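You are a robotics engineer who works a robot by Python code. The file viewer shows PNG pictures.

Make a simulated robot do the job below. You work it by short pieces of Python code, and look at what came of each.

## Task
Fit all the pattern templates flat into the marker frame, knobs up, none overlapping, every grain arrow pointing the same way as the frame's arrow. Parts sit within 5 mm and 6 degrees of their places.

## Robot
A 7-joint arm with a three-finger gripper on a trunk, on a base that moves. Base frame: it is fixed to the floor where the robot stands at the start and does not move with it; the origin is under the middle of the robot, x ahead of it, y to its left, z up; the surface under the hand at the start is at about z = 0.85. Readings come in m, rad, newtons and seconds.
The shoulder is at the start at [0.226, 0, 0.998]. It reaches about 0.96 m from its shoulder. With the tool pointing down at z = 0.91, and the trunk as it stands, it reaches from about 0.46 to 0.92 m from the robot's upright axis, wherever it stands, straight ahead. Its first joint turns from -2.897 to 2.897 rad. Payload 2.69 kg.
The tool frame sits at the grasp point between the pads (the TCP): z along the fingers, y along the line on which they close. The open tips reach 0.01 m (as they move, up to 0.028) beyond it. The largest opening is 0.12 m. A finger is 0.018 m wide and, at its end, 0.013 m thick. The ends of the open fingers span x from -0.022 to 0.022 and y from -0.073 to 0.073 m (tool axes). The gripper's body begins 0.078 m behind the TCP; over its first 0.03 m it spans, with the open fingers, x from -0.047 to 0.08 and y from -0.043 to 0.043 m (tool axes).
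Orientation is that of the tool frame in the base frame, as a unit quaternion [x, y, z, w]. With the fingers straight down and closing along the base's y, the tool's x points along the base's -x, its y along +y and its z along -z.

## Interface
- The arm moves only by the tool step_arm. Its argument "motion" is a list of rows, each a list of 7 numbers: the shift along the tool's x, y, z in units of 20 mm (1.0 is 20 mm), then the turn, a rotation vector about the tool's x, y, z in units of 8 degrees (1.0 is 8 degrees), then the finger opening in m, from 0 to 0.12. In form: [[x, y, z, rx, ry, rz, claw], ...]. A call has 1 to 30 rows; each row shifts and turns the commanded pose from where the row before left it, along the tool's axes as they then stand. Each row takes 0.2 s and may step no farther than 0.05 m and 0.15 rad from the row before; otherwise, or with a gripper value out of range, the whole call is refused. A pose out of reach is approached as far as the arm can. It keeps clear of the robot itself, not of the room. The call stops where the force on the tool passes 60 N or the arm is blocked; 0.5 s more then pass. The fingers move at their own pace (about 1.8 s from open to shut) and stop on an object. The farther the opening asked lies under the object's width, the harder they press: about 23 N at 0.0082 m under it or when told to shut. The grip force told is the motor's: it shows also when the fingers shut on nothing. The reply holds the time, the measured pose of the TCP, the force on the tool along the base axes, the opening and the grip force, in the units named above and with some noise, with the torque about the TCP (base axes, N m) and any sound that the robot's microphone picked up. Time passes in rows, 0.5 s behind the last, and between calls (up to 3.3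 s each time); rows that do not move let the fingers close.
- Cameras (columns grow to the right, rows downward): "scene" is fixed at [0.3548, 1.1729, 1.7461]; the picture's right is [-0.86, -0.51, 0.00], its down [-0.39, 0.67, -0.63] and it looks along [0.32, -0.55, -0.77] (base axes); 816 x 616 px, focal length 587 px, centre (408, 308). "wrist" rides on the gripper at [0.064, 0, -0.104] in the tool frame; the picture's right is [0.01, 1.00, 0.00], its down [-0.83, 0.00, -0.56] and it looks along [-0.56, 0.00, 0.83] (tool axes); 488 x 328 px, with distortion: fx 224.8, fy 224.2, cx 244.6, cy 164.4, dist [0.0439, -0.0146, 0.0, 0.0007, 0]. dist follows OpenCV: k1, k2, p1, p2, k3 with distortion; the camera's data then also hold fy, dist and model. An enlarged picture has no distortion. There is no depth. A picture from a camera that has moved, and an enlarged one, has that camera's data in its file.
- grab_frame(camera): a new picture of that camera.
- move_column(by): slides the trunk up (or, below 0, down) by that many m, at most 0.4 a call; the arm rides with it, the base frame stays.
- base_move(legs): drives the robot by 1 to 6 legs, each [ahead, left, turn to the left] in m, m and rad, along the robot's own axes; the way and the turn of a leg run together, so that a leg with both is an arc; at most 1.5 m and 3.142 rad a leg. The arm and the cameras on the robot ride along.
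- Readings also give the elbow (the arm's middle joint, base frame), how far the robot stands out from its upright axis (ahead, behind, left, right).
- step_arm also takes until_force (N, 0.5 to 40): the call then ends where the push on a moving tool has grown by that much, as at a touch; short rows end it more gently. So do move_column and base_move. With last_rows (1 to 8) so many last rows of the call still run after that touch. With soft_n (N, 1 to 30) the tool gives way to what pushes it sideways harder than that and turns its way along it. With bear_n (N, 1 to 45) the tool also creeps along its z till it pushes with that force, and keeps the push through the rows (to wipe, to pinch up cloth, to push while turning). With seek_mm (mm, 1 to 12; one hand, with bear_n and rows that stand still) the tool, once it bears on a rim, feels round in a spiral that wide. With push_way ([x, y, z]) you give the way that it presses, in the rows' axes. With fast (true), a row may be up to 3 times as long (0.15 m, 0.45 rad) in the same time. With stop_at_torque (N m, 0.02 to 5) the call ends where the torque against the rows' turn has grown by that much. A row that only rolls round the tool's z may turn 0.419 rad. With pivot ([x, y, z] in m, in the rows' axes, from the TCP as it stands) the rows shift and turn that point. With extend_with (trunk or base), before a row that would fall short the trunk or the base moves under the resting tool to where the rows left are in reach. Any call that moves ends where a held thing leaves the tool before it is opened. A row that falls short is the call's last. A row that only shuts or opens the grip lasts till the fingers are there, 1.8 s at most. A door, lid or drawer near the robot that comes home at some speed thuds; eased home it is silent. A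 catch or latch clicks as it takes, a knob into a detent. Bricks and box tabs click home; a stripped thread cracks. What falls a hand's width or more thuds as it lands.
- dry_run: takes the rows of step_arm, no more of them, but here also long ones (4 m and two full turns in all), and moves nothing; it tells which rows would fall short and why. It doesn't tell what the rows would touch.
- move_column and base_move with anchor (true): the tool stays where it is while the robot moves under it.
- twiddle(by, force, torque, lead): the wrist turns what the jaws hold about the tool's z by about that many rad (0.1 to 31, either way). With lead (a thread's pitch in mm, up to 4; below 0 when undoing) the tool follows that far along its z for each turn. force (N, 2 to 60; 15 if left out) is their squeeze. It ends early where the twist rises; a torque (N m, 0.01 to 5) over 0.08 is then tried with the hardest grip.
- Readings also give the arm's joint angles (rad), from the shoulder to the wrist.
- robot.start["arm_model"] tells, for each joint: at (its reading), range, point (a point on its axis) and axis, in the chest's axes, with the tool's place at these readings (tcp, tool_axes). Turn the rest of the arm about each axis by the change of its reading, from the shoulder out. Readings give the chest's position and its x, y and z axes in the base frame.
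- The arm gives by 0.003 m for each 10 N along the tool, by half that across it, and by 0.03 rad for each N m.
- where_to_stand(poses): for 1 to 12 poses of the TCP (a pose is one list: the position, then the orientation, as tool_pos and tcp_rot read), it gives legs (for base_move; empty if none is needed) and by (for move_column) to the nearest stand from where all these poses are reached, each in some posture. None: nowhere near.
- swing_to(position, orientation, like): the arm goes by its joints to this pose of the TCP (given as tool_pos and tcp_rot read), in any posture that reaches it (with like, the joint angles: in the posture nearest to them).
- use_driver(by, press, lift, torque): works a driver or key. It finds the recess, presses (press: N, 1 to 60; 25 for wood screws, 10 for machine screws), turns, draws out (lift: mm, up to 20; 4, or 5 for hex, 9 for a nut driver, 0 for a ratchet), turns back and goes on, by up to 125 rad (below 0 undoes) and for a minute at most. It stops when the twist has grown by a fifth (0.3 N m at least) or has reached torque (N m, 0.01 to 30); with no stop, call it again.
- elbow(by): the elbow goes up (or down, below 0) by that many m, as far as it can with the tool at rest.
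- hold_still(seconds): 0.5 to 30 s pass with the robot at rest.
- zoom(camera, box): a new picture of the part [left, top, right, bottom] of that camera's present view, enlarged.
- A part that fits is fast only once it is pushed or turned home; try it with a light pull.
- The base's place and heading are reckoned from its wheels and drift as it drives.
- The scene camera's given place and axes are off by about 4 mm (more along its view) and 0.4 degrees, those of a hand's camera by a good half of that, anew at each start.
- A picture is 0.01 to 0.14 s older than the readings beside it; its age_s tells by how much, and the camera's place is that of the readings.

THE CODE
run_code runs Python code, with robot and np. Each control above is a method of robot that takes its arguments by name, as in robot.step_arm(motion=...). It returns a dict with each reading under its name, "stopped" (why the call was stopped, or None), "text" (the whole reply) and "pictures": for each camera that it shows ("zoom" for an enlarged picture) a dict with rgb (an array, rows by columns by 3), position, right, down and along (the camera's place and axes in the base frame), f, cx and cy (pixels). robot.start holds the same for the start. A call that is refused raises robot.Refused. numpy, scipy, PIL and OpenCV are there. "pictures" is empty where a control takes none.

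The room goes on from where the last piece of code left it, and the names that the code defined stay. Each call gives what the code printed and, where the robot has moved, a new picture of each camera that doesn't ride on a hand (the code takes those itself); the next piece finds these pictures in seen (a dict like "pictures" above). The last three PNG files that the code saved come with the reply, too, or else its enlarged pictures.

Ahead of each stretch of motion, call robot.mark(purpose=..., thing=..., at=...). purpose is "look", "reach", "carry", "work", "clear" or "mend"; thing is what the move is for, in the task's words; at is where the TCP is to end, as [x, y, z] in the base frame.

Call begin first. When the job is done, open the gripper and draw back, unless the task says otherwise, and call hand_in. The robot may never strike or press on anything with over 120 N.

Request:
begin()

```text
The code runs in /workdir/runs/start0.
time_s: 0.0
tool_pos: [0.5161, 0.249, 1.0677]
tcp_rot: [0.0, 1.0, 0.0, 0.0]
wrist_force: [0.4, 0.2, -0.6]
moment: [0.02, 0.02, 0.0]
gripper_width: 0.1201
grasp_force: 0.1
joint angles: [0.36, 2.0, -1.031, 1.85, -0.976, 1.911, -1.426]
elbow: [0.537, -0.0844, 1.1651]
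trunk travel left (down, up): [-0.575, 0.038]
robot x, y, heading: [0.0018, -0.0002, 0.002]
stands out: [0.608, 0.306, 0.331, 0.306]
chest position: [0.1246, 0.0007, 0.9983]
chest axes: [[1.0, 0.0, 0.0], [0.0, 1.0, 0.0], [0.0, 0.0, 1.0]]
at 0 s; pictures: scene
```

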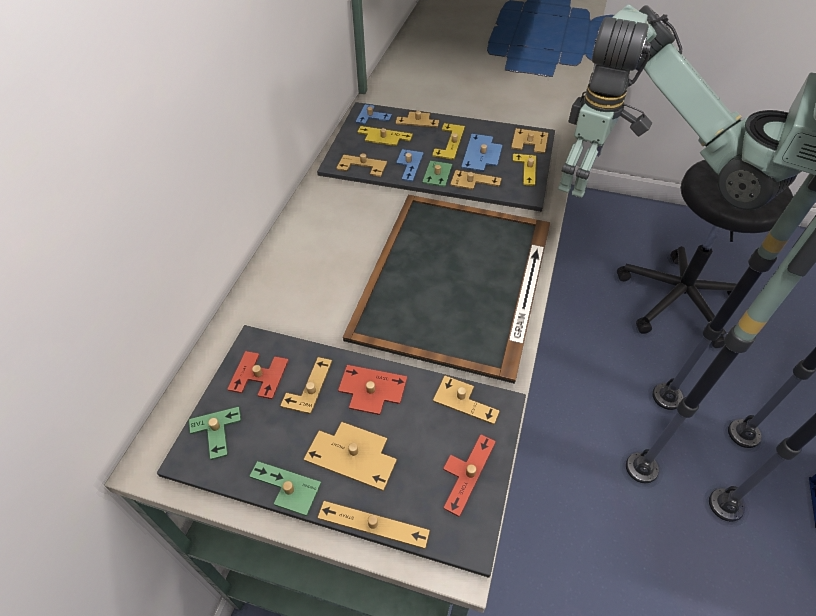

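```python
import json
from PIL import Image
print({k:(v if k not in ('pictures',) else list(v.keys())) for k,v in robot.start.items()})
p=robot.start['pictures']['scene']
print({k:v for k,v in p.items() if k!='rgb'})
z1=robot.zoom(camera='scene',box=[310,80,570,230])
z2=robot.zoom(camera='scene',box=[330,180,570,390])
z3=robot.zoom(camera='scene',box=[150,310,540,590])
for z in (z1,z2,z3):
    print({k:(v.shape if k=='rgb' else v) for k,v in z['pictures']['zoom'].items()})
print(z1['text'])
```

```text
{'stopped': None, 'text': 'time_s: 0.0\ntool_pos: [0.5161, 0.249, 1.0677]\ntcp_rot: [0.0, 1.0, 0.0, 0.0]\nwrist_force: [0.4, 0.2, -0.6]\nmoment: [0.02, 0.02, 0.0]\ngripper_width: 0.1201\ngrasp_force: 0.1\njoint angles: [0.36, 2.0, -1.031, 1.85, -0.976, 1.911, -1.426]\nelbow: [0.537, -0.0844, 1.1651]\ntrunk travel left (down, up): [-0.575, 0.038]\nrobot x, y, heading: [0.0018, -0.0002, 0.002]\nstands out: [0.608, 0.306, 0.331, 0.306]\nchest position: [0.1246, 0.0007, 0.9983]\nchest axes: [[1.0, 0.0, 0.0], [0.0, 1.0, 0.0], [0.0, 0.0, 1.0]]', 'time_s': 0.0, 'tool_pos': [0.5161, 0.249, 1.0677], 'tcp_rot': [0.0, 1.0, 0.0, 0.0], 'wrist_force': [0.4, 0.2, -0.6], 'moment': [0.02, 0.02, 0.0], 'gripper_width': 0.1201, 'grasp_force': 0.1, 'joint angles': [0.36, 2.0, -1.031, 1.85, -0.976, 1.911, -1.426], 'elbow': [0.537, -0.0844, 1.1651], 'trunk travel left (down, up)': [-0.575, 0.038], 'robot x, y, heading': [0.0018, -0.0002, 0.002], 'stands out': [0.608, 0.306, 0.331, 0.306], 'chest position': [0.1246, 0.0007, 0.9983], 'chest axes': [[1.0, 0.0, 0.0], [0.0, 1.0, 0.0], [0.0, 0.0, 1.0]], 'pictures': ['scene', 'wrist'], 'arm_model': {'at': [0.35919, 1.9998, -1.03149, 1.84918, -0.97581, 1.91131, -1.42628], 'range': [[-2.86234, 2.86234], [-1.15192, 2.16421], [-2.56563, 2.56563], [0.03491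, 2.56563], [-2.86234, 2.86234], [-2.00713, 2.00713], [-3.00197, 3.00197]], 'point': [[0.1, 0.0, 0.1], [0.1, 0.0, 0.0], [0.1919, -0.0345, 0.0449], [0.4101, -0.0841, 0.1662], [0.4242, 0.021, 0.2234], [0.3909, 0.2492, 0.3054], [0.3909, 0.2493, 0.2354]], 'axis': [[0.0, 0.0, -1.0], [-0.3516, -0.9362, 0.0], [0.8513, -0.3197, 0.416], [-0.5147, -0.3553, 0.7803], [-0.1363, 0.9324, 0.3347], [-0.9895, -0.1445, -0.0002], [0.0001, 0.0007, -1.0]], 'slides': [False, False, False, False, False, False, False], 'tcp': [0.3909, 0.2494, 0.07], 'tool_axes': [[-1.0, -0.0005, -0.0001], [-0.0005, 1.0, 0.0007], [0.0001, 0.0007, -1.0]]}}
{'position': array([0.3548, 1.1729, 1.7461]), 'right': array([-0.8628, -0.5056,  0.    ]), 'down': array([-0.3917,  0.6684, -0.6322]), 'along': array([ 0.3197, -0.5455, -0.7748]), 'f': 587.1, 'cx': 408.0, 'cy': 308.0, 'age_s': 0.115}
{'position': array([0.3548, 1.1729, 1.7461]), 'right': array([-0.8628, -0.5056,  0.    ]), 'down': array([-0.3917,  0.6684, -0.6322]), 'along': array([ 0.3197, -0.5455, -0.7748]), 'f': 1842.5, 'cx': 307.6, 'cy': 788.2, 'age_s': 0.115, 'rgb': (616, 816, 3)}
{'position': array([0.3548, 1.1729, 1.7461]), 'right': array([-0.8628, -0.5056,  0.    ]), 'down': array([-0.3917,  0.6684, -0.6322]), 'along': array([ 0.3197, -0.5455, -0.7748]), 'f': 1722.1, 'cx': 284.8, 'cy': 375.5, 'age_s': 0.115, 'rgb': (616, 816, 3)}
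{'position': array([0.3548, 1.1729, 1.7461]), 'right': array([-0.8628, -0.5056,  0.    ]), 'down': array([-0.3917,  0.6684, -0.6322]), 'along': array([ 0.3197, -0.5455, -0.7748]), 'f': 1228.4, 'cx': 539.8, 'cy': 10.9, 'age_s': 0.115, 'rgb': (616, 816, 3)}
3.14 times; it has an f, cx and cy of its own
at 0 s; pictures: 002_zoom.png, 003_zoom.png, 004_zoom.png
```

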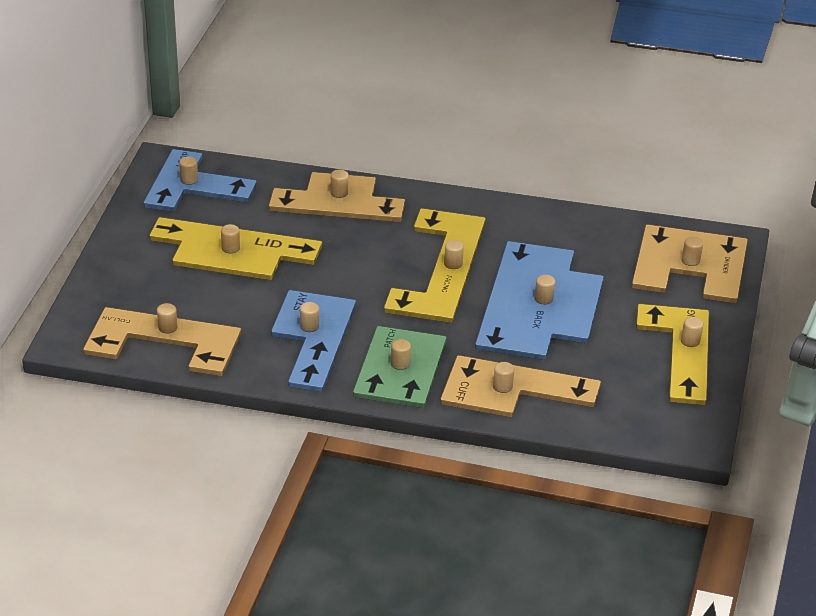

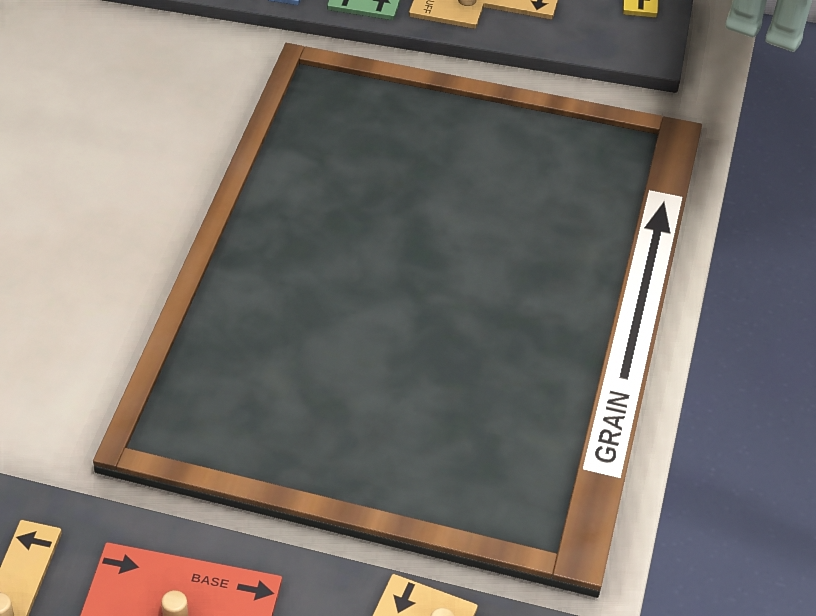

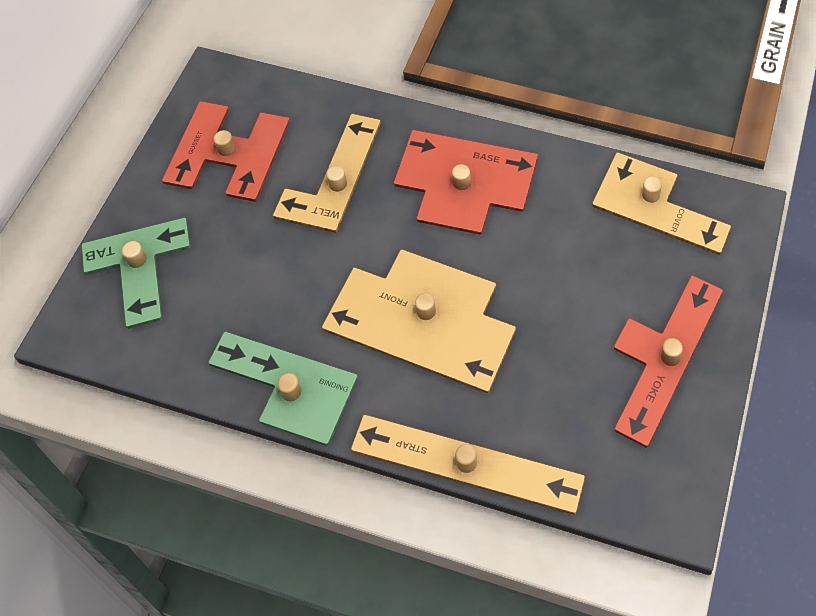

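```python
import cv2
w=robot.grab_frame(camera='wrist')
pw=w['pictures']['wrist']
print({k:(v.shape if k=='rgb' else v) for k,v in pw.items()})
Image.fromarray(pw['rgb']).resize((976,656),Image.LANCZOS).save('w0.png')
def proj(p,P):
    P=np.asarray(P,float)
    d=P-p['position']
    x=d@p['right'];y=d@p['down'];z=d@p['along']
    xn=x/z;yn=y/z
    if p.get('dist') is not None:
        k1,k2,p1,p2,k3=p['dist']
        r2=xn*xn+yn*yn
        g=1+k1*r2+k2*r2*r2+k3*r2**3
        xn,yn=xn*g+2*p1*xn*yn+p2*(r2+2*xn*xn), yn*g+p1*(r2+2*yn*yn)+2*p2*xn*yn
    return np.stack([p['cx']+p['f']*xn,p['cy']+p.get('fy',p['f'])*yn],-1)
def ray(p,uv):
    uv=np.asarray(uv,float)
    xn=(uv[...,0]-p['cx'])/p['f'];yn=(uv[...,1]-p['cy'])/p.get('fy',p['f'])
    if p.get('dist') is not None:
        k1,k2,p1,p2,k3=p['dist']
        x0,y0=xn.copy(),yn.copy()
        for _ in range(20):
            r2=xn*xn+yn*yn
            g=1+k1*r2+k2*r2*r2+k3*r2**3
            xn,yn=(x0-2*p1*xn*yn-p2*(r2+2*xn*xn))/g,(y0-p1*(r2+2*yn*yn)-2*p2*xn*yn)/g
    return xn[...,None]*p['right']+yn[...,None]*p['down']+p['along']
def hit(p,uv,z):
    d=ray(p,uv)
    t=(z-p['position'][2])/d[...,2]
    return p['position']+t[...,None]*d
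ps=robot.start['pictures']['scene']
for uv in [(105,487),(486,610),(160,474),(245,326),(526,393),(490,572),(345,338),(409,195),(550,222),(516,378),(318,172),(356,103),(555,130),(542,206)]:
    print(uv,hit(ps,np.array(uv),0.86).round(3))
```

```text
{'position': array([0.4529, 0.25  , 1.1719]), 'right': array([-0.0045,  1.    ,  0.0026]), 'down': array([0.8308, 0.0023, 0.5566]), 'along': array([ 0.5566,  0.0047, -0.8308]), 'f': 224.8, 'cx': 244.6, 'cy': 164.4, 'fy': 224.2, 'dist': array([ 0.0439, -0.0146,  0.    ,  0.0007,  0.    ]), 'model': 'radial', 'age_s': 0.102, 'rgb': (328, 488, 3)}
(105, 487) [0.946 1.099 0.86 ]
(486, 610) [0.358 0.956 0.86 ]
(160, 474) [0.888 1.04  0.86 ]
(245, 326) [0.965 0.744 0.86 ]
(526, 393) [0.446 0.61  0.86 ]
(490, 572) [0.374 0.909 0.86 ]
(345, 338) [0.785 0.671 0.86 ]
(409, 195) [0.889 0.257 0.86 ]
(550, 222) [0.574 0.178 0.86 ]
(516, 378) [0.474 0.59  0.86 ]
(318, 172) [1.12  0.295 0.86 ]
(356, 103) [ 1.207e+00 -1.000e-03  8.600e-01]
(555, 130) [ 0.693 -0.156  0.86 ]
(542, 206) [0.609 0.137 0.86 ]
at 0 s; pictures: w0.png
```

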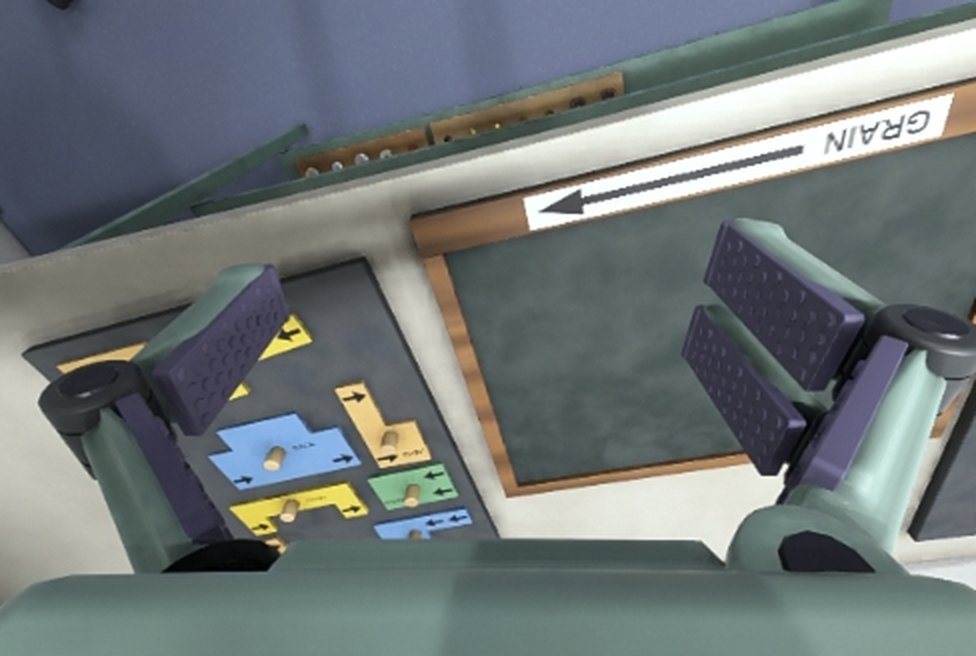

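```python
def tiles(boxall,step=(120,90)):
    out=[]
    x0,y0,x1,y1=boxall
    for y in range(y0,y1,step[1]):
        for x in range(x0,x1,step[0]):
            l=min(x,816-136);t=min(y,616-103)
            z=robot.zoom(camera='scene',box=[l,t,l+136,t+102.67])
            out.append(z['pictures']['zoom'])
    return out
T0=tiles([305,90,560,390])+tiles([150,315,530,580])
print(len(T0),T0[0]['f'],T0[0]['rgb'].shape)
def ortho(pics,O,ex,ey,W,H,res,z):
    # image col -> ex, row -> ey
    cc,rr=np.meshgrid(np.arange(W),np.arange(H))
    P=np.zeros((H,W,3));P[...,:2]=np.array(O)+cc[...,None]*res*np.array(ex)+rr[...,None]*res*np.array(ey);P[...,2]=z
    out=np.zeros((H,W,3),np.uint8);best=np.full((H,W),-1.0)
    for p in pics:
        uv=proj(p,P).astype(np.float32)
        h,w=p['rgb'].shape[:2]
        m=np.minimum(np.minimum(uv[...,0],w-uv[...,0]),np.minimum(uv[...,1],h-uv[...,1]))
        sel=(m>best)&(m>0)&(((P-p['position'])@p['along'])>0)
        if not sel.any(): continue
        im=cv2.remap(p['rgb'],uv[...,0]-0.5,uv[...,1]-0.5,cv2.INTER_LINEAR)
        out[sel]=im[sel];best[sel]=m[sel]
    return out
a=np.radians(14.0)
# table axes: A = away from robot (across bench), G = grain direction
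A=np.array([np.cos(a),np.sin(a)]);G=np.array([np.sin(a),-np.cos(a)])
def T2B(g,h): return g*G+h*A
def B2T(P): P=np.asarray(P)[...,:2]; return np.stack([P@G,P@A],-1)
for P in [(0.888,1.04),(0.374,0.909),(0.785,0.671),(0.574,0.178),(1.207,0),(0.609,0.137)]: print(B2T(P))
im=ortho(T0,T2B(-0.83,1.2),G,-A,1250,680,0.001,0.87)
Image.fromarray(im).save('o_all.png')
```

```text
24 3521.3 (616, 816, 3)
[-0.79428091  1.11322138]
[-0.79152003  0.5827976 ]
[-0.46115974  0.92401174]
[-0.03384947  0.60001184]
[0.29199973 1.17114694]
[0.01439992 0.6240534 ]
at 0 s; pictures: o_all.png
```

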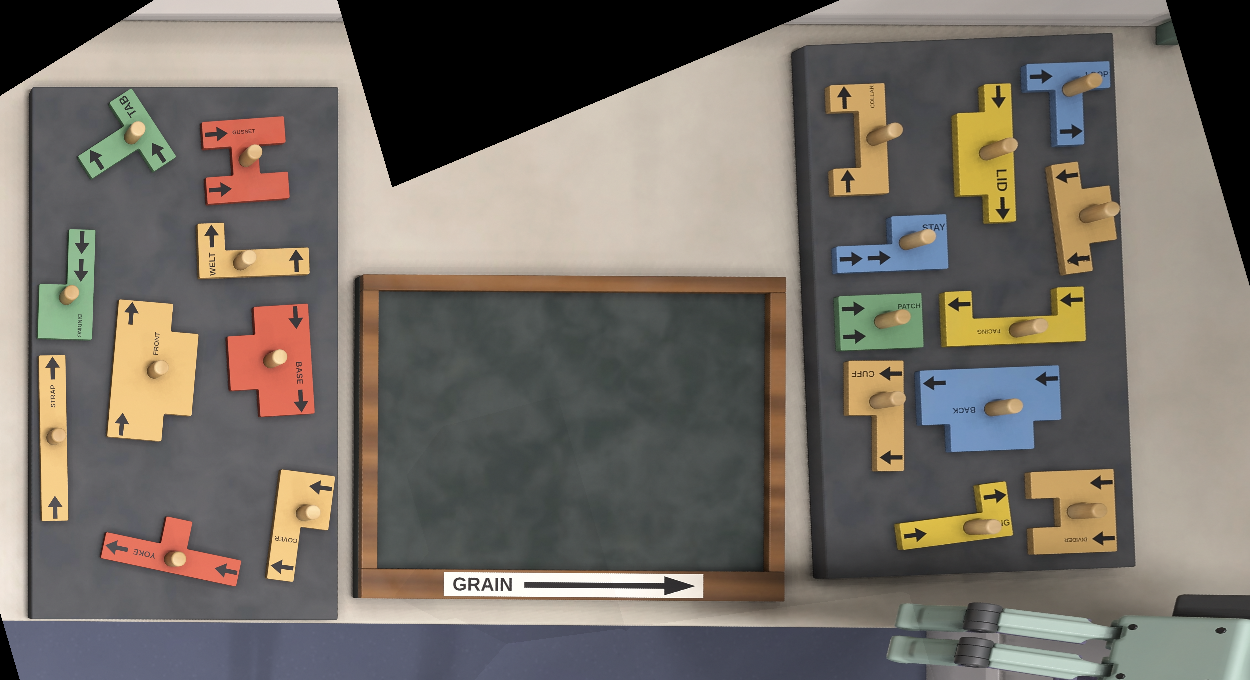

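```python
im=ortho(T0,T2B(-0.82,1.13),G,-A,850,1400,0.0004,0.87);Image.fromarray(im).save('o_L.png')
im=ortho(T0,T2B(-0.05,1.18),G,-A,950,1420,0.0004,0.87);Image.fromarray(im).save('o_R.png')
im=ortho(T0,T2B(-0.50,0.95),G,-A,1200,950,0.0004,0.86);Image.fromarray(im).save('o_F.png')
```

```text
at 0 s; pictures: o_L.png, o_R.png, o_F.png
```

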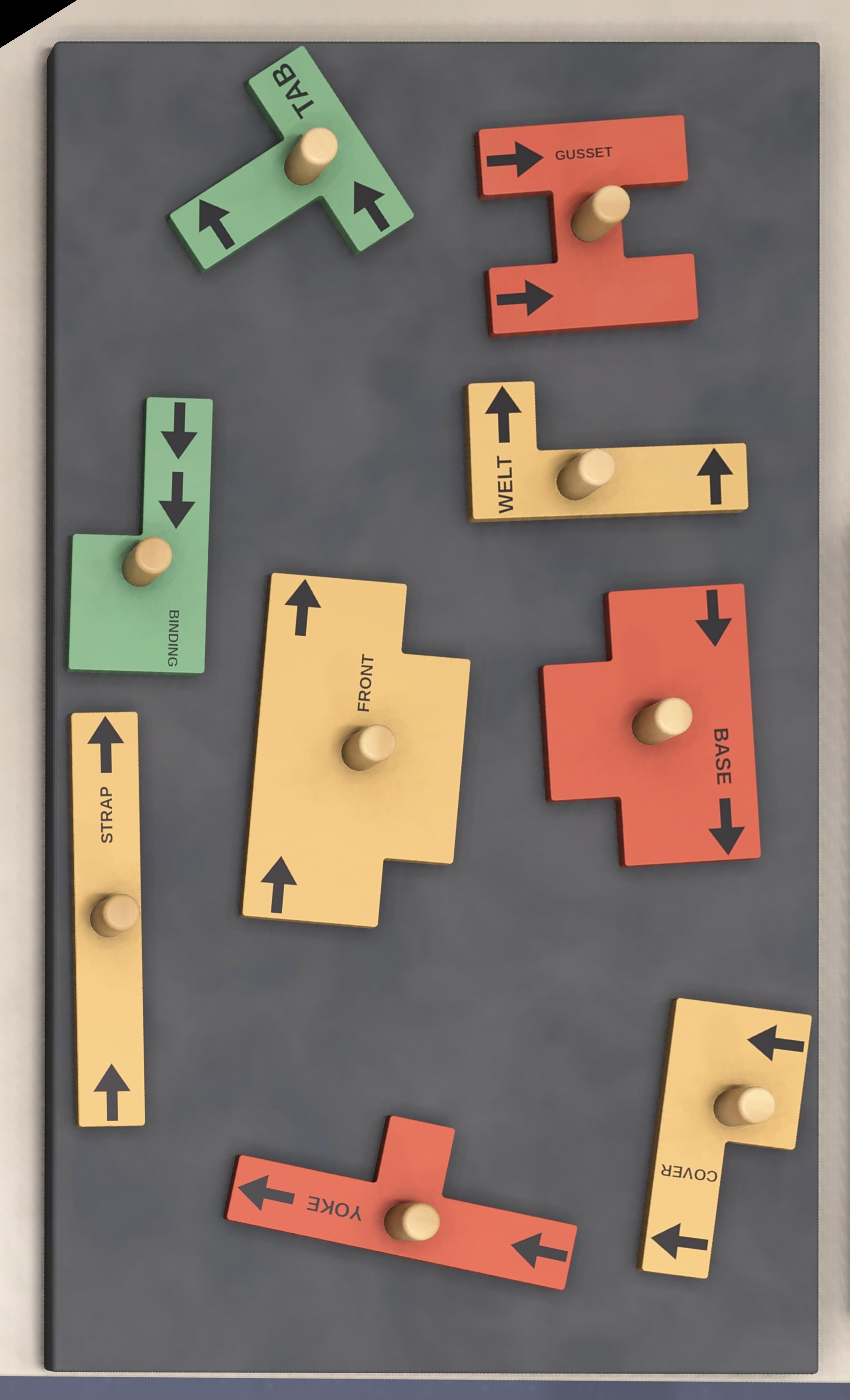

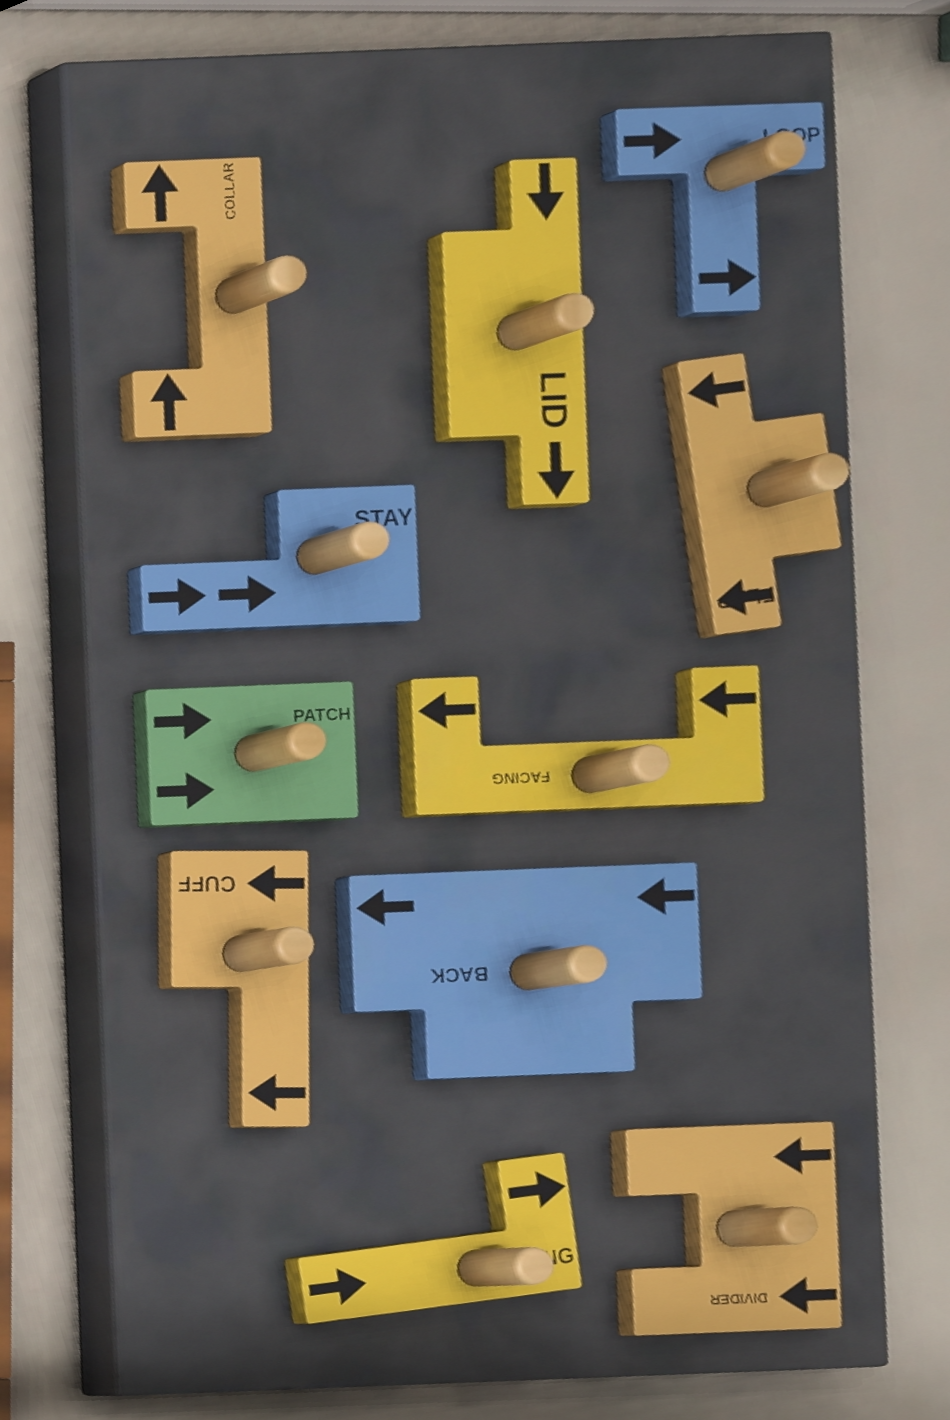

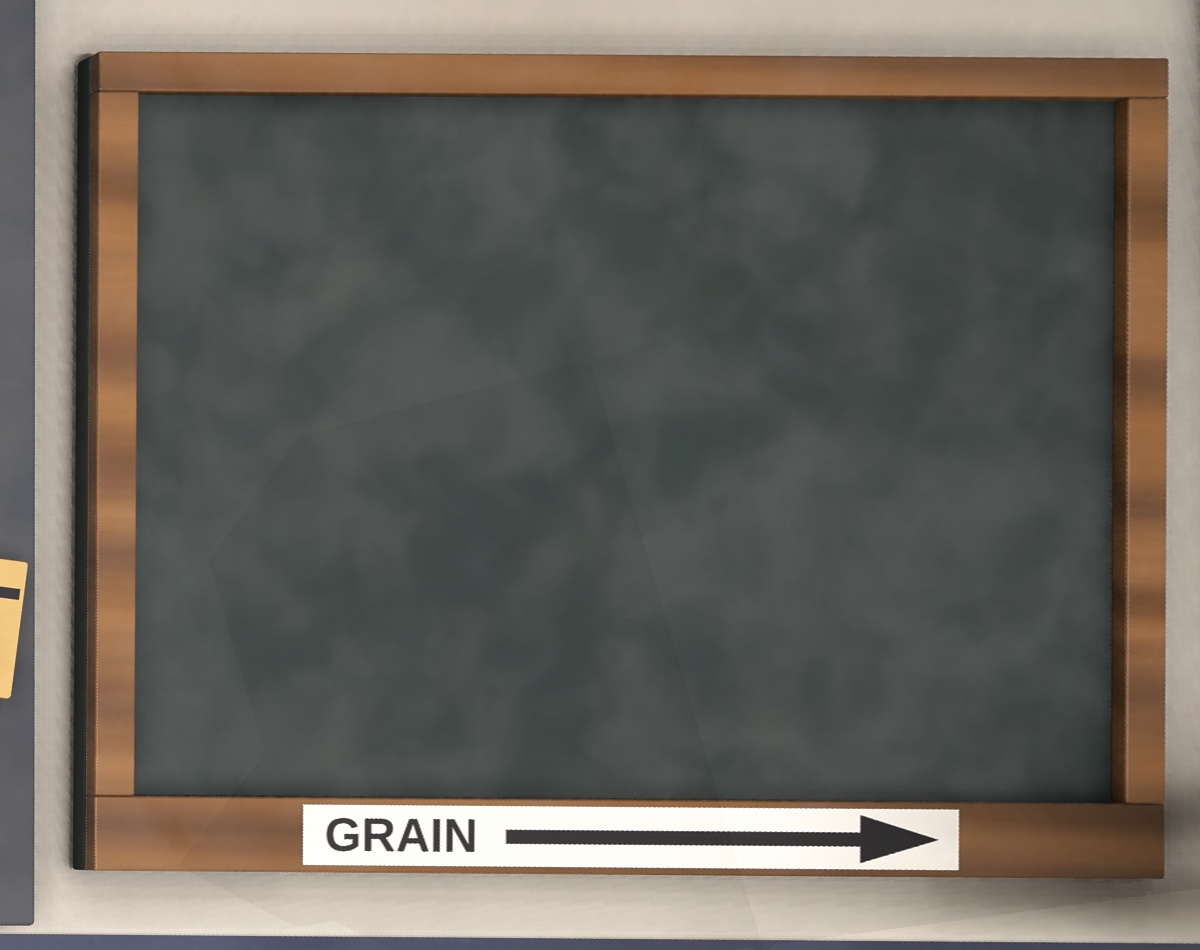

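```python
raw={
'TAB':('U',['..X','XXX','..X']),
'GUSSET':('R',['XXX','.X.','XXX']),
'WELT':('U',['X...','XXXX']),
'BINDING':('D',['.X','.X','XX','XX']),
'FRONT':('U',['XX.','XXX','XXX','XXX','XX.']),
'BASE':('D',['.XX','XXX','XXX','.XX']),
'STRAP':('U',['X']*6),
'YOKE':('L',['..X..','XXXXX']),
'COVER':('L',['XX','XX','X.','X.']),
'COLLAR':('U',['XX','.X','.X','XX']),
'LID':('D',['.X','XX','XX','XX','.X']),
'LOOP':('R',['XXX','.X.','.X.']),
'FLAP':('L',['X.','XX','XX','X.']),
'STAY':('R',['..XX','XXXX']),
'PATCH':('R',['XXX','XXX']),
'FACING':('L',['X...X','XXXXX']),
'CUFF':('L',['XX','XX','.X','.X']),
'BACK':('L',['XXXXX','XXXXX','.XXX.']),
'LINING':('R',['...X','XXXX']),
'DIVIDER':('L',['XXX','.XX','XXX'])}
shape={}
for n,(d,rows) in raw.items():
    m=np.array([[c=='X' for c in r] for r in rows])
    shape[n]=np.rot90(m,{'R':0,'U':-1,'L':2,'D':1}[d])
print(sum(m.sum() for m in shape.values()))
import time
Wc,Hc=14,10
Y={}
for n,m in shape.items():
    h,w=m.shape
    for r in range(Hc-h+1):
        for c in range(Wc-w+1):
            Y[(n,r,c)]=[n]+[(r+i,c+j) for i,j in zip(*np.nonzero(m))]
X={}
for k,v in Y.items():
    for j in v: X.setdefault(j,set()).add(k)
def select(X,Y,r):
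    cols=[]
    for j in Y[r]:
        for i in X[j]:
            for k in Y[i]:
                if k!=j: X[k].remove(i)
        cols.append(X.pop(j))
    return cols
def deselect(X,Y,r,cols):
    for j in reversed(Y[r]):
        X[j]=cols.pop()
        for i in X[j]:
            for k in Y[i]:
                if k!=j: X[k].add(i)
t0=time.time();sols=[];timeout=False
def solve(sol):
    global timeout
    if time.time()-t0>50: timeout=True;return
    if not X: sols.append(list(sol));return
    c=min(X,key=lambda c:len(X[c]))
    for r in list(X[c]):
        sol.append(r);cols=select(X,Y,r)
        solve(sol)
        deselect(X,Y,r,cols);sol.pop()
solve([])
print(len(sols),timeout,time.time()-t0)
def show(s):
    g=[['  .']*Wc for _ in range(Hc)]
    for k in s:
        for (r,c) in Y[k][1:]: g[r][c]=k[0][:3]
    print('\n'.join(' '.join(r) for r in g));print()
for s in sols[:6]: show(s)
import shutil;print(shutil.which('gcc'),shutil.which('g++'),shutil.which('cc'))
```

```text
140
1 True 50.027281761169434
FAC FAC FAC FAC FAC PAT PAT PAT TAB FRO FRO FRO FRO FRO
FAC GUS GUS GUS FAC PAT PAT PAT TAB FRO FRO FRO FRO FRO
WEL WEL GUS BIN BIN BIN BIN TAB TAB TAB FRO FRO FRO FLA
WEL GUS GUS GUS COL BIN BIN COL BAS BAS BAS BAS FLA FLA
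WEL DIV DIV DIV COL COL COL COL BAS BAS BAS BAS FLA FLA
WEL DIV DIV STR STR STR STR STR STR BAS BAS STA STA FLA
CUF DIV DIV DIV YOK YOK YOK YOK YOK STA STA STA STA COV
CUF LID LID LID LID LID YOK BAC BAC BAC LOO LOO LOO COV
CUF CUF LID LID LID LIN BAC BAC BAC BAC BAC LOO COV COV
CUF CUF LIN LIN LIN LIN BAC BAC BAC BAC BAC LOO COV COV

None None None
at 0 s; pictures: none, as the robot has not moved
```

```python
import os
print(os.cpu_count())
SOL={k[0]:(int(k[1]),int(k[2])) for k in sols[0]}
print(SOL)
for uv in [(668,393),(643,465),(744,432),(727,503),(686,283)]:
    P=hit(ps,np.array(uv),0.03);print(uv,P.round(3),B2T(P).round(3))
names=list(shape)
# breadth-first count with numpy, column by column
pl=[[] for _ in range(140)]
for i,n in enumerate(names):
    m=shape[n];h,w=m.shape
    for r in range(Hc-h+1):
        for c in range(Wc-w+1):
            idx=sorted(int((c+j)*10+r+ii) for ii,j in zip(*np.nonzero(m)))
            pl[idx[0]].append((i,sum(1<<(k-idx[0]) for k in idx)))
t0=time.time()
buckets={0:[(np.zeros(1,np.uint64),np.zeros(1,np.uint32))]}
tot=0
try:
  for pos in range(140):
    if pos not in buckets: continue
    M=np.concatenate([b[0] for b in buckets[pos]]);U=np.concatenate([b[1] for b in buckets[pos]]);del buckets[pos]
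    tot+=len(M)
    if time.time()-t0>40 or len(M)>2e7: print('stop',pos,len(M));break
    f=(M&np.uint64(1))==1
    outM=[M[f]>>np.uint64(1)];outU=[U[f]]
    M=M[~f];U=U[~f]
    for i,mk in pl[pos]:
        s=((M&np.uint64(mk))==0)&((U&np.uint32(1<<i))==0)
        outM.append((M[s]|np.uint64(mk))>>np.uint64(1));outU.append(U[s]|np.uint32(1<<i))
    buckets[pos+1]=[(np.concatenate(outM),np.concatenate(outU))]
  print({k:len(v[0][0]) for k,v in buckets.items()},tot,time.time()-t0)
except MemoryError: print('mem')
M=U=outM=outU=buckets=None
r=robot.grab_frame(camera='wrist');print(r.keys(),r['text'])
Image.fromarray(robot.zoom(camera='scene',box=[500,0,816,300])['pictures']['zoom']['rgb']).save('z.png')
```

```text
2
{'CUFF': (6, 0), 'FACING': (0, 0), 'GUSSET': (1, 1), 'WELT': (2, 0), 'BINDING': (2, 3), 'COLLAR': (3, 4), 'DIVIDER': (4, 1), 'PATCH': (0, 5), 'STRAP': (5, 3), 'LID': (7, 1), 'YOKE': (6, 4), 'LINING': (8, 2), 'BACK': (7, 6), 'COVER': (6, 12), 'LOOP': (7, 10), 'TAB': (0, 7), 'STAY': (5, 9), 'BASE': (3, 8), 'FLAP': (2, 12), 'FRONT': (0, 9)}
(668, 393) [ 0.119 -0.16   0.03 ] [0.184 0.077]
(643, 465) [0.118 0.138 0.03 ] [-0.106  0.148]
(744, 432) [-0.13  -0.138  0.03 ] [ 0.102 -0.16 ]
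(727, 503) [-0.132  0.13   0.03 ] [-0.158 -0.096]
(686, 283) [ 0.189 -0.693  0.03 ] [0.719 0.016]
{140: 1} 5149665 0.3290836811065674
dict_keys(['stopped', 'text', 'taken', 'pictures']) taken
at 0 s; pictures: z.png
```

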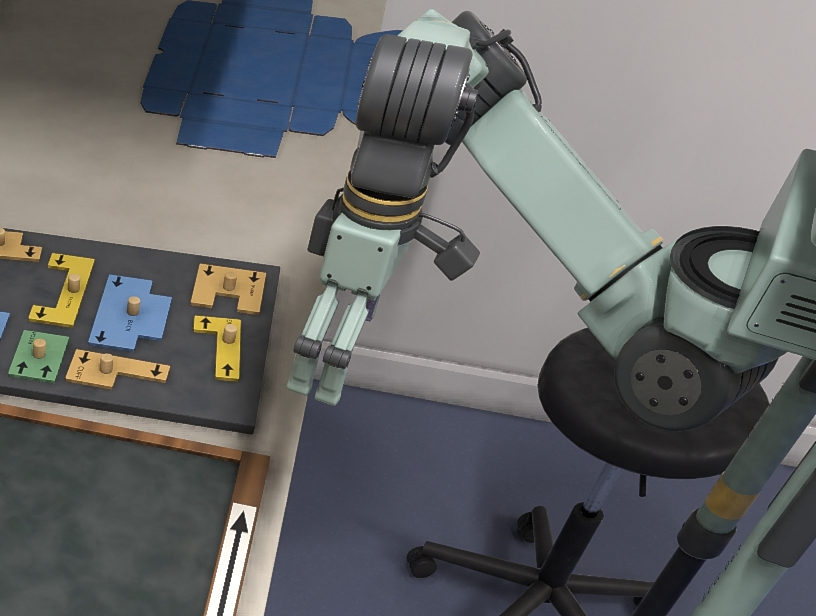

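```python
src=r'''
import numpy as np, cv2
from scipy.spatial.transform import Rotation as Rot
from scipy.optimize import least_squares
from scipy.ndimage import gaussian_filter1d, map_coordinates
from PIL import Image
def R2(t): c,s=np.cos(t),np.sin(t); return np.array([[c,-s],[s,c]])
def wrap(t): return (t+np.pi)%(2*np.pi)-np.pi
def outline(m):
    # CCW corner list in cell units, x = column, y = -row, origin at the centroid
    E={}
    h,w=m.shape
    g=lambda r,c: 0<=r<h and 0<=c<w and m[r,c]
    for r in range(h):
        for c in range(w):
            if not m[r,c]: continue
            if not g(r+1,c): E[(c,-r-1)]=(c+1,-r-1)
            if not g(r,c+1): E[(c+1,-r-1)]=(c+1,-r)
            if not g(r-1,c): E[(c+1,-r)]=(c,-r)
            if not g(r,c-1): E[(c,-r)]=(c,-r-1)
    s=next(iter(E));P=[s]
    while E[P[-1]]!=s: P.append(E[P[-1]])
    P=np.array(P,float)
    d1=P-np.roll(P,1,0);d2=np.roll(P,-1,0)-P
    P=P[np.abs(d1-d2).sum(1)>0]
    rr,cc=np.nonzero(m);cen=np.array([cc.mean()+.5,-rr.mean()-.5])
    return P-cen,cen
def polygon(P,cell,clr):
    d1=P-np.roll(P,1,0);d2=np.roll(P,-1,0)-P
    n=lambda d: np.stack([d[:,1],-d[:,0]],1)/np.linalg.norm(d,axis=1)[:,None]
    return P*cell-clr*(n(d1)+n(d2))
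def edge_samples(poly,step=0.002,margin=0.0025):
    pts=[];ns=[];ids=[]
    for i in range(len(poly)):
        a,b=poly[i],poly[(i+1)%len(poly)]
        L=np.linalg.norm(b-a);t=(b-a)/L
        for s in np.linspace(margin,L-margin,max(2,int((L-2*margin)/step)+1)):
            pts.append(a+s*t);ns.append([t[1],-t[0]]);ids.append(i)
    return np.array(pts),np.array(ns),np.array(ids)
def camR(p): 
    R=np.stack([p['right'],p['down'],p['along']],1)
    u,_,vt=np.linalg.svd(R);return u@vt
def sample(view,Pc):
    # Pc: (N,K,3) points in camera axes; colours from the best tile for each of the N groups
    xn=Pc[...,0]/Pc[...,2];yn=Pc[...,1]/Pc[...,2]
    N=len(Pc);out=np.zeros(Pc.shape,np.float32);best=np.zeros(N)
    for p in view['tiles']:
        u=p['cx']+p['f']*xn-0.5;v=p['cy']+p.get('fy',p['f'])*yn-0.5
        h,w=p['rgb'].shape[:2]
        m=np.minimum(np.minimum(u,w-1-u),np.minimum(v,h-1-v)).min(1)
        m=np.where((m>0)&(Pc[...,2].min(1)>0),np.minimum(m,30)+p['f']*0.05+m*0.001,0)
        s=m>best
        if s.any():
            out[s]=cv2.remap(p['rgb'].astype(np.float32),u[s].astype(np.float32),v[s].astype(np.float32),cv2.INTER_LINEAR);best[s]=m[s]
    return out,best>0
def ortho2(view,C,R,O,ex,ey,W,H,res,z):
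    cc,rr=np.meshgrid(np.arange(W),np.arange(H))
    P=np.zeros((H,W,3));P[...,:2]=np.array(O)+cc[...,None]*res*np.array(ex)+rr[...,None]*res*np.array(ey);P[...,2]=z
    Pc=(P-C)@R
    xn=Pc[...,0]/Pc[...,2];yn=Pc[...,1]/Pc[...,2]
    out=np.zeros((H,W,3),np.uint8);best=np.zeros((H,W))
    for p in view['tiles']:
        u=(p['cx']+p['f']*xn-0.5).astype(np.float32);v=(p['cy']+p.get('fy',p['f'])*yn-0.5).astype(np.float32)
        h,w=p['rgb'].shape[:2]
        m=np.minimum(np.minimum(u,w-1-u),np.minimum(v,h-1-v))
        m=np.where((m>0)&(Pc[...,2]>0),np.minimum(m,3)+p['f']*0.05+m*0.001,0)
        s=m>best
        if s.any():
            out[s]=cv2.remap(p['rgb'],u,v,cv2.INTER_LINEAR)[s];best[s]=m[s]
    return out
def find_edges(view,C,R,P,Nn,L,col=None,coltol=0.22,ming=10):
    # P (N,3) model points, Nn (N,3) outward normals. Returns offsets, ok, normalised rays
    fmax=np.median([t['f'] for t in view['tiles']])
    Pc=(P-C)@R;Nc=Nn@R
    Tn=np.cross([0,0,1.],Nn);Tc=Tn@R
    q=lambda X:X[:,:2]/X[:,2:]
    dn=(q(Pc+1e-4*Nc)-q(Pc))/1e-4*fmax;dt=(q(Pc+1e-4*Tc)-q(Pc));dt/=np.linalg.norm(dt,axis=1)[:,None]
    sc=np.abs(dn[:,0]*dt[:,1]-dn[:,1]*dt[:,0])   # px per m across the edge
    pxm=1/np.median(sc)
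    ds=pxm/3;pad=4*pxm
    s=np.arange(-L-pad,L+pad,ds)
    tt=np.array([-.0006,-.0003,0,.0003,.0006])
    X=Pc[:,None,None,:]+s[None,:,None,None]*Nc[:,None,None,:]+tt[None,None,:,None]*Tc[:,None,None,:]
    c,ok=sample(view,X.reshape(len(P),-1,3));c=c.reshape(len(P),len(s),len(tt),3).mean(2)
    g=np.linalg.norm(gaussian_filter1d(c,2.0,axis=1,order=1),axis=2)*3
    cs=gaussian_filter1d(c,1.5,axis=1)
    k=8;off=np.zeros(len(P));good=np.zeros(len(P),bool);cin=np.zeros((len(P),3));cout=np.zeros((len(P),3));gg=np.zeros(len(P))
    for i in np.nonzero(ok)[0]:
        gi=g[i]
        pk=np.nonzero((gi[1:-1]>gi[:-2])&(gi[1:-1]>=gi[2:])&(gi[1:-1]>ming*0.4))[0]+1
        pk=pk[(pk>=k)&(pk<len(s)-k)]
        bs=0
        for j in pk:
            a,b=cs[i,j-k],cs[i,j+k]
            st=np.linalg.norm(a-b)
            if st<ming: continue
            if col is not None:
                ea=np.linalg.norm(a-col)/np.linalg.norm(col);eb=np.linalg.norm(b-col)/np.linalg.norm(col)
                if ea>coltol or a.sum()<b.sum()-10 and eb<ea+0.05: continue
                scv=min(gi[j],20)*np.exp(-(ea/coltol)**2)
            else: scv=gi[j]
            scv*=np.exp(-0.7*(s[j]/L)**2)
            if scv>bs:
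                bs=scv;d=(gi[j-1]-gi[j+1])/(2*(gi[j-1]-2*gi[j]+gi[j+1]))
                off[i]=s[j]+d*ds;good[i]=True;cin[i]=a;cout[i]=b;gg[i]=gi[j]
    Q=Pc+off[:,None]*Nc
    return dict(off=off,ok=good,ray=Q/Q[:,2:],sc=sc/fmax,cin=cin,cout=cout,g=gg,seen=ok)
'''
open('lib1.py','w').write(src);exec(src)
OUT={n:outline(shape[n]) for n in names}
CELL,CLR=0.028,0.0008
ini={'TAB':(305,165,122),'GUSSET':(590,222,3.5),'WELT':(578,482,92),'BINDING':(140,568,-91.5),'FRONT':(361,752,85),'BASE':(651,725,-86.5),'STRAP':(109,918,91),'YOKE':(404,1223,168.5),'COVER':(733,1108,173)}
iniR={'COLLAR':(233,295,92),'LID':(516,332,-88),'LOOP':(723,175,2),'FLAP':(766,490,187.5),'STAY':(315,557,2),'PATCH':(253,752,2),'FACING':(590,775,182),'CUFF':(241,953,180),'BACK':(528,971,182),'LINING':(476,1268,7.5),'DIVIDER':(735,1228,182)}
LEFT=list(ini);RIGHT=list(iniR)
aG=np.arctan2(G[1],G[0])
pose0={};kn0={}
for n,(u,v,t) in ini.items(): pose0[n]=np.r_[T2B(-0.82+u*4e-4,1.13-v*4e-4),aG+np.radians(t)]
for n,(u,v,t) in iniR.items(): pose0[n]=np.r_[T2B(-0.05+u*4e-4,1.18-v*4e-4),aG+np.radians(t)]
kn0={n:p[:2].copy() for n,p in pose0.items()}
VS=dict(tiles=T0,C=T0[0]['position'],R=camR(T0[0]))
def w3(pose,pts,z): return np.c_[pose[:2]+pts@R2(pose[2]).T,np.full(len(pts),z)]
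def n3(pose,ns): return np.c_[ns@R2(pose[2]).T,np.zeros(len(ns))]
def topcol(view,C,R,n,pose,z):
    pts,ns,_=edge_samples(polygon(OUT[n][0],CELL,0.005))
    c,ok=sample(view,((w3(pose,pts,z)-C)@R)[:,None,:])
    return np.median(c[ok,0],0) if ok.any() else None
S0={}
for n in names:
    pose=pose0[n].copy();z=0.87;cell,clr=0.0277,0.0007
    for L in (0.007,0.004,0.002,0.001):
        pts,ns,ids=edge_samples(polygon(OUT[n][0],cell,clr))
        col=topcol(VS,VS['C'],VS['R'],n,pose,z)
        e=find_edges(VS,VS['C'],VS['R'],w3(pose,pts,z),n3(pose,ns),L,col,coltol=0.12)
        k=e['ok'];Q=w3(pose,pts,z)[:,:2]+e['off'][:,None]*n3(pose,ns)[:,:2]
        def res(x):
            pl_=polygon(OUT[n][0],x[3],x[4])
            loc=(Q[k]-x[:2])@R2(x[2])
            return np.r_[((loc-pl_[ids[k]])*ns[k]).sum(1)*1e3,(x[3]-cell)*(1e4 if L>0.003 else 0),(x[4]-clr)*(1e4 if L>0.003 else 0)]
        f=least_squares(res,np.r_[pose,cell,clr],loss='soft_l1' if L>0.003 else 'cauchy',f_scale=L*150,x_scale=[1e-3,1e-3,1e-2,1e-4,1e-4])
        pose=f.x[:3];cell,clr=f.x[3:]
    S0[n]=pose
    print(n,B2T(pose[:2]).round(4),round(np.degrees(wrap(pose[2]-aG)),2),'cell %.2f clr %.2f'%(cell*1e3,clr*1e3),k.sum(),len(k),'mad %.3f'%np.median(np.abs(f.fun)),'knob',((kn0[n]-pose[:2])@R2(pose[2])*1e3).round(1),col.round())
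```

```text
TAB [-0.7016  1.0618] 123.16 cell 27.83 clr 0.71 146 148 mad 0.029 knob [-0.1 -4.3] [137. 180. 139.]
GUSSET [-0.5848  1.0405] 4.13 cell 27.82 clr 0.70 189 196 mad 0.041 knob [0.8 0.7] [216. 105.  84.]
WELT [-0.5849  0.9431] 92.12 cell 27.90 clr 0.73 148 152 mad 0.018 knob [-5.7  4.1] [236. 195. 126.]
BINDING [-0.7676  0.7912] -90.07 cell 32.17 clr 7.82 19 158 mad 0.010 knob [-111.6    3.5] [ 99.  98. 101.]
FRONT [-0.6807  0.8295] 85.06 cell 27.78 clr 0.58 204 204 mad 0.030 knob [ 0.2 -5.1] [243. 202. 133.]
BASE [-0.5547  0.8398] -86.45 cell 27.80 clr 0.62 176 176 mad 0.036 knob [-0.5 -4.9] [224. 110.  88.]
STRAP [-0.7769  0.7625] 91.04 cell 27.80 clr 0.63 184 184 mad 0.007 knob [ 0.3 -0.5] [244. 204. 136.]
YOKE [-0.6584  0.6458] 168.08 cell 27.91 clr 0.75 176 176 mad 0.014 knob [-1.   4.9] [231. 116.  94.]
COVER [-0.5328  0.6829] 172.57 cell 27.84 clr 0.64 152 152 mad 0.024 knob [-5.5 -4.6] [244. 203. 134.]
COLLAR [0.0495 1.0621] 92.39 cell 27.85 clr 0.66 69 176 mad 0.024 knob [0.1 6.3] [195. 160. 102.]
LID [0.159  1.0473] -87.8 cell 27.79 clr 0.41 167 176 mad 0.077 knob [ 0.  -2.6] [207. 177.  67.]
LOOP [0.2385 1.1079] 1.97 cell 27.87 clr 0.61 138 148 mad 0.079 knob [0.8 2.1] [103. 132. 170.]
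FLAP [0.2507 0.9838] -172.12 cell 27.80 clr 0.43 135 148 mad 0.065 knob [-5.7  0.6] [191. 154.  95.]
STAY [0.0864 0.9533] 2.28 cell 27.87 clr 0.69 85 152 mad 0.015 knob [-10.3   4.3] [111. 142. 183.]
PATCH [0.0505 0.8788] 2.33 cell 28.65 clr 1.51 128 128 mad 0.026 knob [0.8 0.4] [118. 159. 119.]
FACING [0.1878 0.8702] -169.81 cell 27.97 clr 0.77 69 204 mad 0.589 knob [ 1.8 -0.1] [201. 173.  69.]
CUFF [0.0504 0.794 ] -179.66 cell 27.86 clr 0.48 146 152 mad 0.055 knob [ 4.  -4.8] [212. 171. 107.]
BACK [0.1603 0.7956] -177.76 cell 28.23 clr 1.07 202 204 mad 0.076 knob [-0.8  4.1] [114. 145. 187.]
LINING [0.1435 0.6732] 11.84 cell 27.70 clr 0.70 0 152 mad 0.000 knob [-3.1  0.3] [78. 78. 70.]
DIVIDER [0.2467 0.6889] -177.79 cell 27.97 clr 0.64 175 176 mad 0.078 knob [2.7 0. ] [197. 159.  98.]
at 0 s; pictures: none, as the robot has not moved
```

```python
oa=ortho2(VS,VS['C'],VS['R'],T2B(-0.83,1.2),G,-A,2500,1360,0.0005,0.87)
hs=cv2.cvtColor(oa,cv2.COLOR_RGB2HSV)
mask=((hs[...,1]>45)&(hs[...,2]>110)).astype(np.float32)
def px(P): t=B2T(P); return np.stack([(t[...,0]+0.83)/5e-4,(1.2-t[...,1])/5e-4],-1)
for n in names:
    pose=pose0[n].copy();poly=polygon(OUT[n][0],0.0278,0.0007)
    d=px(pose[:2]+poly@R2(pose[2]).T)-px(pose[:2])
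    tm=np.zeros((401,401),np.uint8);cv2.fillPoly(tm,[np.round(d+200).astype(np.int32)],1)
    k=tm.astype(np.float32)*2-cv2.dilate(tm,np.ones((13,13),np.uint8))
    c=np.round(px(pose[:2])).astype(int);mp=np.pad(mask,300)
    sub=mp[c[1]+300-230:c[1]+300+231,c[0]+300-230:c[0]+300+231]
    sc=cv2.matchTemplate(sub,k.astype(np.float32),cv2.TM_CCORR)
    j,i=np.unravel_index(sc.argmax(),sc.shape)
    pose[:2]=T2B(-0.83+(c[0]+i-30)*5e-4,1.2-(c[1]+j-30)*5e-4)
    if n in RIGHT: pose[:2]+=0.002*G
    z=0.87;cell,clr=0.02783,0.0007
    for L in (0.004,0.002,0.001,0.0007):
        pts,ns,ids=edge_samples(polygon(OUT[n][0],cell,clr))
        col=topcol(VS,VS['C'],VS['R'],n,pose,z)
        e=find_edges(VS,VS['C'],VS['R'],w3(pose,pts,z),n3(pose,ns),L,col,coltol=0.12)
        k=e['ok']
        vis=((VS['C']-w3(pose,pts,z))*n3(pose,ns)).sum(1)>0
        if L>0.0015: k=k&~vis
        Q=w3(pose,pts,z)[:,:2]+e['off'][:,None]*n3(pose,ns)[:,:2]
        def res(x):
            pl_=polygon(OUT[n][0],x[3],x[4])
            loc=(Q[k]-x[:2])@R2(x[2])
            return np.r_[((loc-pl_[ids[k]])*ns[k]).sum(1)*1e3,(x[3]-cell)*(1e5 if L>0.0008 else 0),(x[4]-clr)*(1e5 if L>0.0008 else 0)]
        f=least_squares(res,np.r_[pose,cell,clr],loss='soft_l1' if L>0.003 else 'cauchy',f_scale=L*150,x_scale=[1e-3,1e-3,1e-2,1e-4,1e-4])
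        pose=f.x[:3];cell,clr=f.x[3:]
    S0[n]=pose
    print(n,B2T(pose[:2]).round(4),round(np.degrees(wrap(pose[2]-aG)),2),'cell %.2f clr %.2f'%(cell*1e3,clr*1e3),k.sum(),len(k),'mad %.3f'%np.median(np.abs(f.fun)),'knob',((kn0[n]-pose[:2])@R2(pose[2])*1e3).round(1),'in cells',(((kn0[n]-pose[:2])@R2(pose[2]))/0.02783+OUT[n][1]).round(2))
ob=oa.copy()
for n in names:
    cv2.polylines(ob,[np.round(px(S0[n][:2]+polygon(OUT[n][0],0.02783,0.0007)@R2(S0[n][2]).T)*16).astype(np.int32)],True,(255,0,255),1,cv2.LINE_AA,4)
Image.fromarray(np.hstack([ob[:1250,:720],ob[:1250,1560:2300]])).save('chk.png')
```

```text
TAB [-0.7016  1.0618] 123.16 cell 27.83 clr 0.72 146 148 mad 0.027 knob [-0.1 -4.3] in cells [ 1.5  -2.05]
GUSSET [-0.5848  1.0405] 4.13 cell 27.81 clr 0.70 189 196 mad 0.035 knob [0.8 0.7] in cells [ 1.53 -1.48]
WELT [-0.5849  0.9431] 92.11 cell 27.90 clr 0.73 148 152 mad 0.017 knob [-5.7  4.1] in cells [ 0.49 -1.55]
BINDING [-0.7595  0.9072] -91.83 cell 27.79 clr 0.67 150 152 mad 0.026 knob [ 4.5 -4.4] in cells [ 2.5  -0.99]
FRONT [-0.6807  0.8295] 85.06 cell 27.78 clr 0.58 204 204 mad 0.029 knob [ 0.2 -5.1] in cells [ 2.51 -1.53]
BASE [-0.5547  0.8398] -86.45 cell 27.80 clr 0.61 176 176 mad 0.030 knob [-0.5 -4.9] in cells [ 1.98 -1.48]
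STRAP [-0.7769  0.7625] 91.04 cell 27.80 clr 0.63 184 184 mad 0.007 knob [ 0.3 -0.5] in cells [ 3.01 -0.52]
YOKE [-0.6584  0.6458] 168.08 cell 27.91 clr 0.75 176 176 mad 0.013 knob [-1.   4.9] in cells [ 2.46 -0.49]
COVER [-0.5328  0.6829] 172.57 cell 27.84 clr 0.63 152 152 mad 0.022 knob [-5.5 -4.7] in cells [ 0.97 -2.5 ]
COLLAR [0.0336 1.0615] 92.39 cell 27.84 clr 0.58 165 176 mad 0.067 knob [ 0.1 -9.6] in cells [ 2.   -1.51]
LID [0.159  1.0473] -87.8 cell 27.79 clr 0.40 169 178 mad 0.067 knob [ 0.  -2.6] in cells [ 2.5  -0.97]
LOOP [0.2384 1.1078] 2.0 cell 28.09 clr 0.73 137 148 mad 0.063 knob [0.9 2.2] in cells [ 1.53 -1.02]
FLAP [0.2507 0.9838] -172.12 cell 27.79 clr 0.43 135 148 mad 0.068 knob [-5.7  0.6] in cells [ 0.96 -1.98]
STAY [0.0711 0.9527] 2.27 cell 27.91 clr 0.72 152 152 mad 0.027 knob [5.1 4.3] in cells [ 2.52 -1.01]
PATCH [0.0505 0.8788] 2.32 cell 28.65 clr 1.50 128 128 mad 0.027 knob [0.7 0.4] in cells [ 1.53 -0.99]
FACING [0.1855 0.8782] -177.73 cell 27.86 clr 0.65 201 203 mad 0.035 knob [-0.2  8.2] in cells [ 2.49 -0.49]
CUFF [0.0504 0.794 ] -179.65 cell 27.85 clr 0.47 145 152 mad 0.057 knob [ 4.  -4.8] in cells [ 0.98 -2.51]
BACK [0.1606 0.7957] -177.76 cell 28.03 clr 0.85 202 204 mad 0.048 knob [-0.4  4.1] in cells [ 2.48 -1.51]
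LINING [0.1333 0.6777] 7.54 cell 28.03 clr 0.71 151 152 mad 0.041 knob [ 6.4 -5.8] in cells [ 2.53 -1.51]
DIVIDER [0.2467 0.6889] -177.8 cell 27.96 clr 0.65 175 176 mad 0.060 knob [ 2.7 -0. ] in cells [ 1.47 -1.5 ]
at 0 s; pictures: chk.png
```

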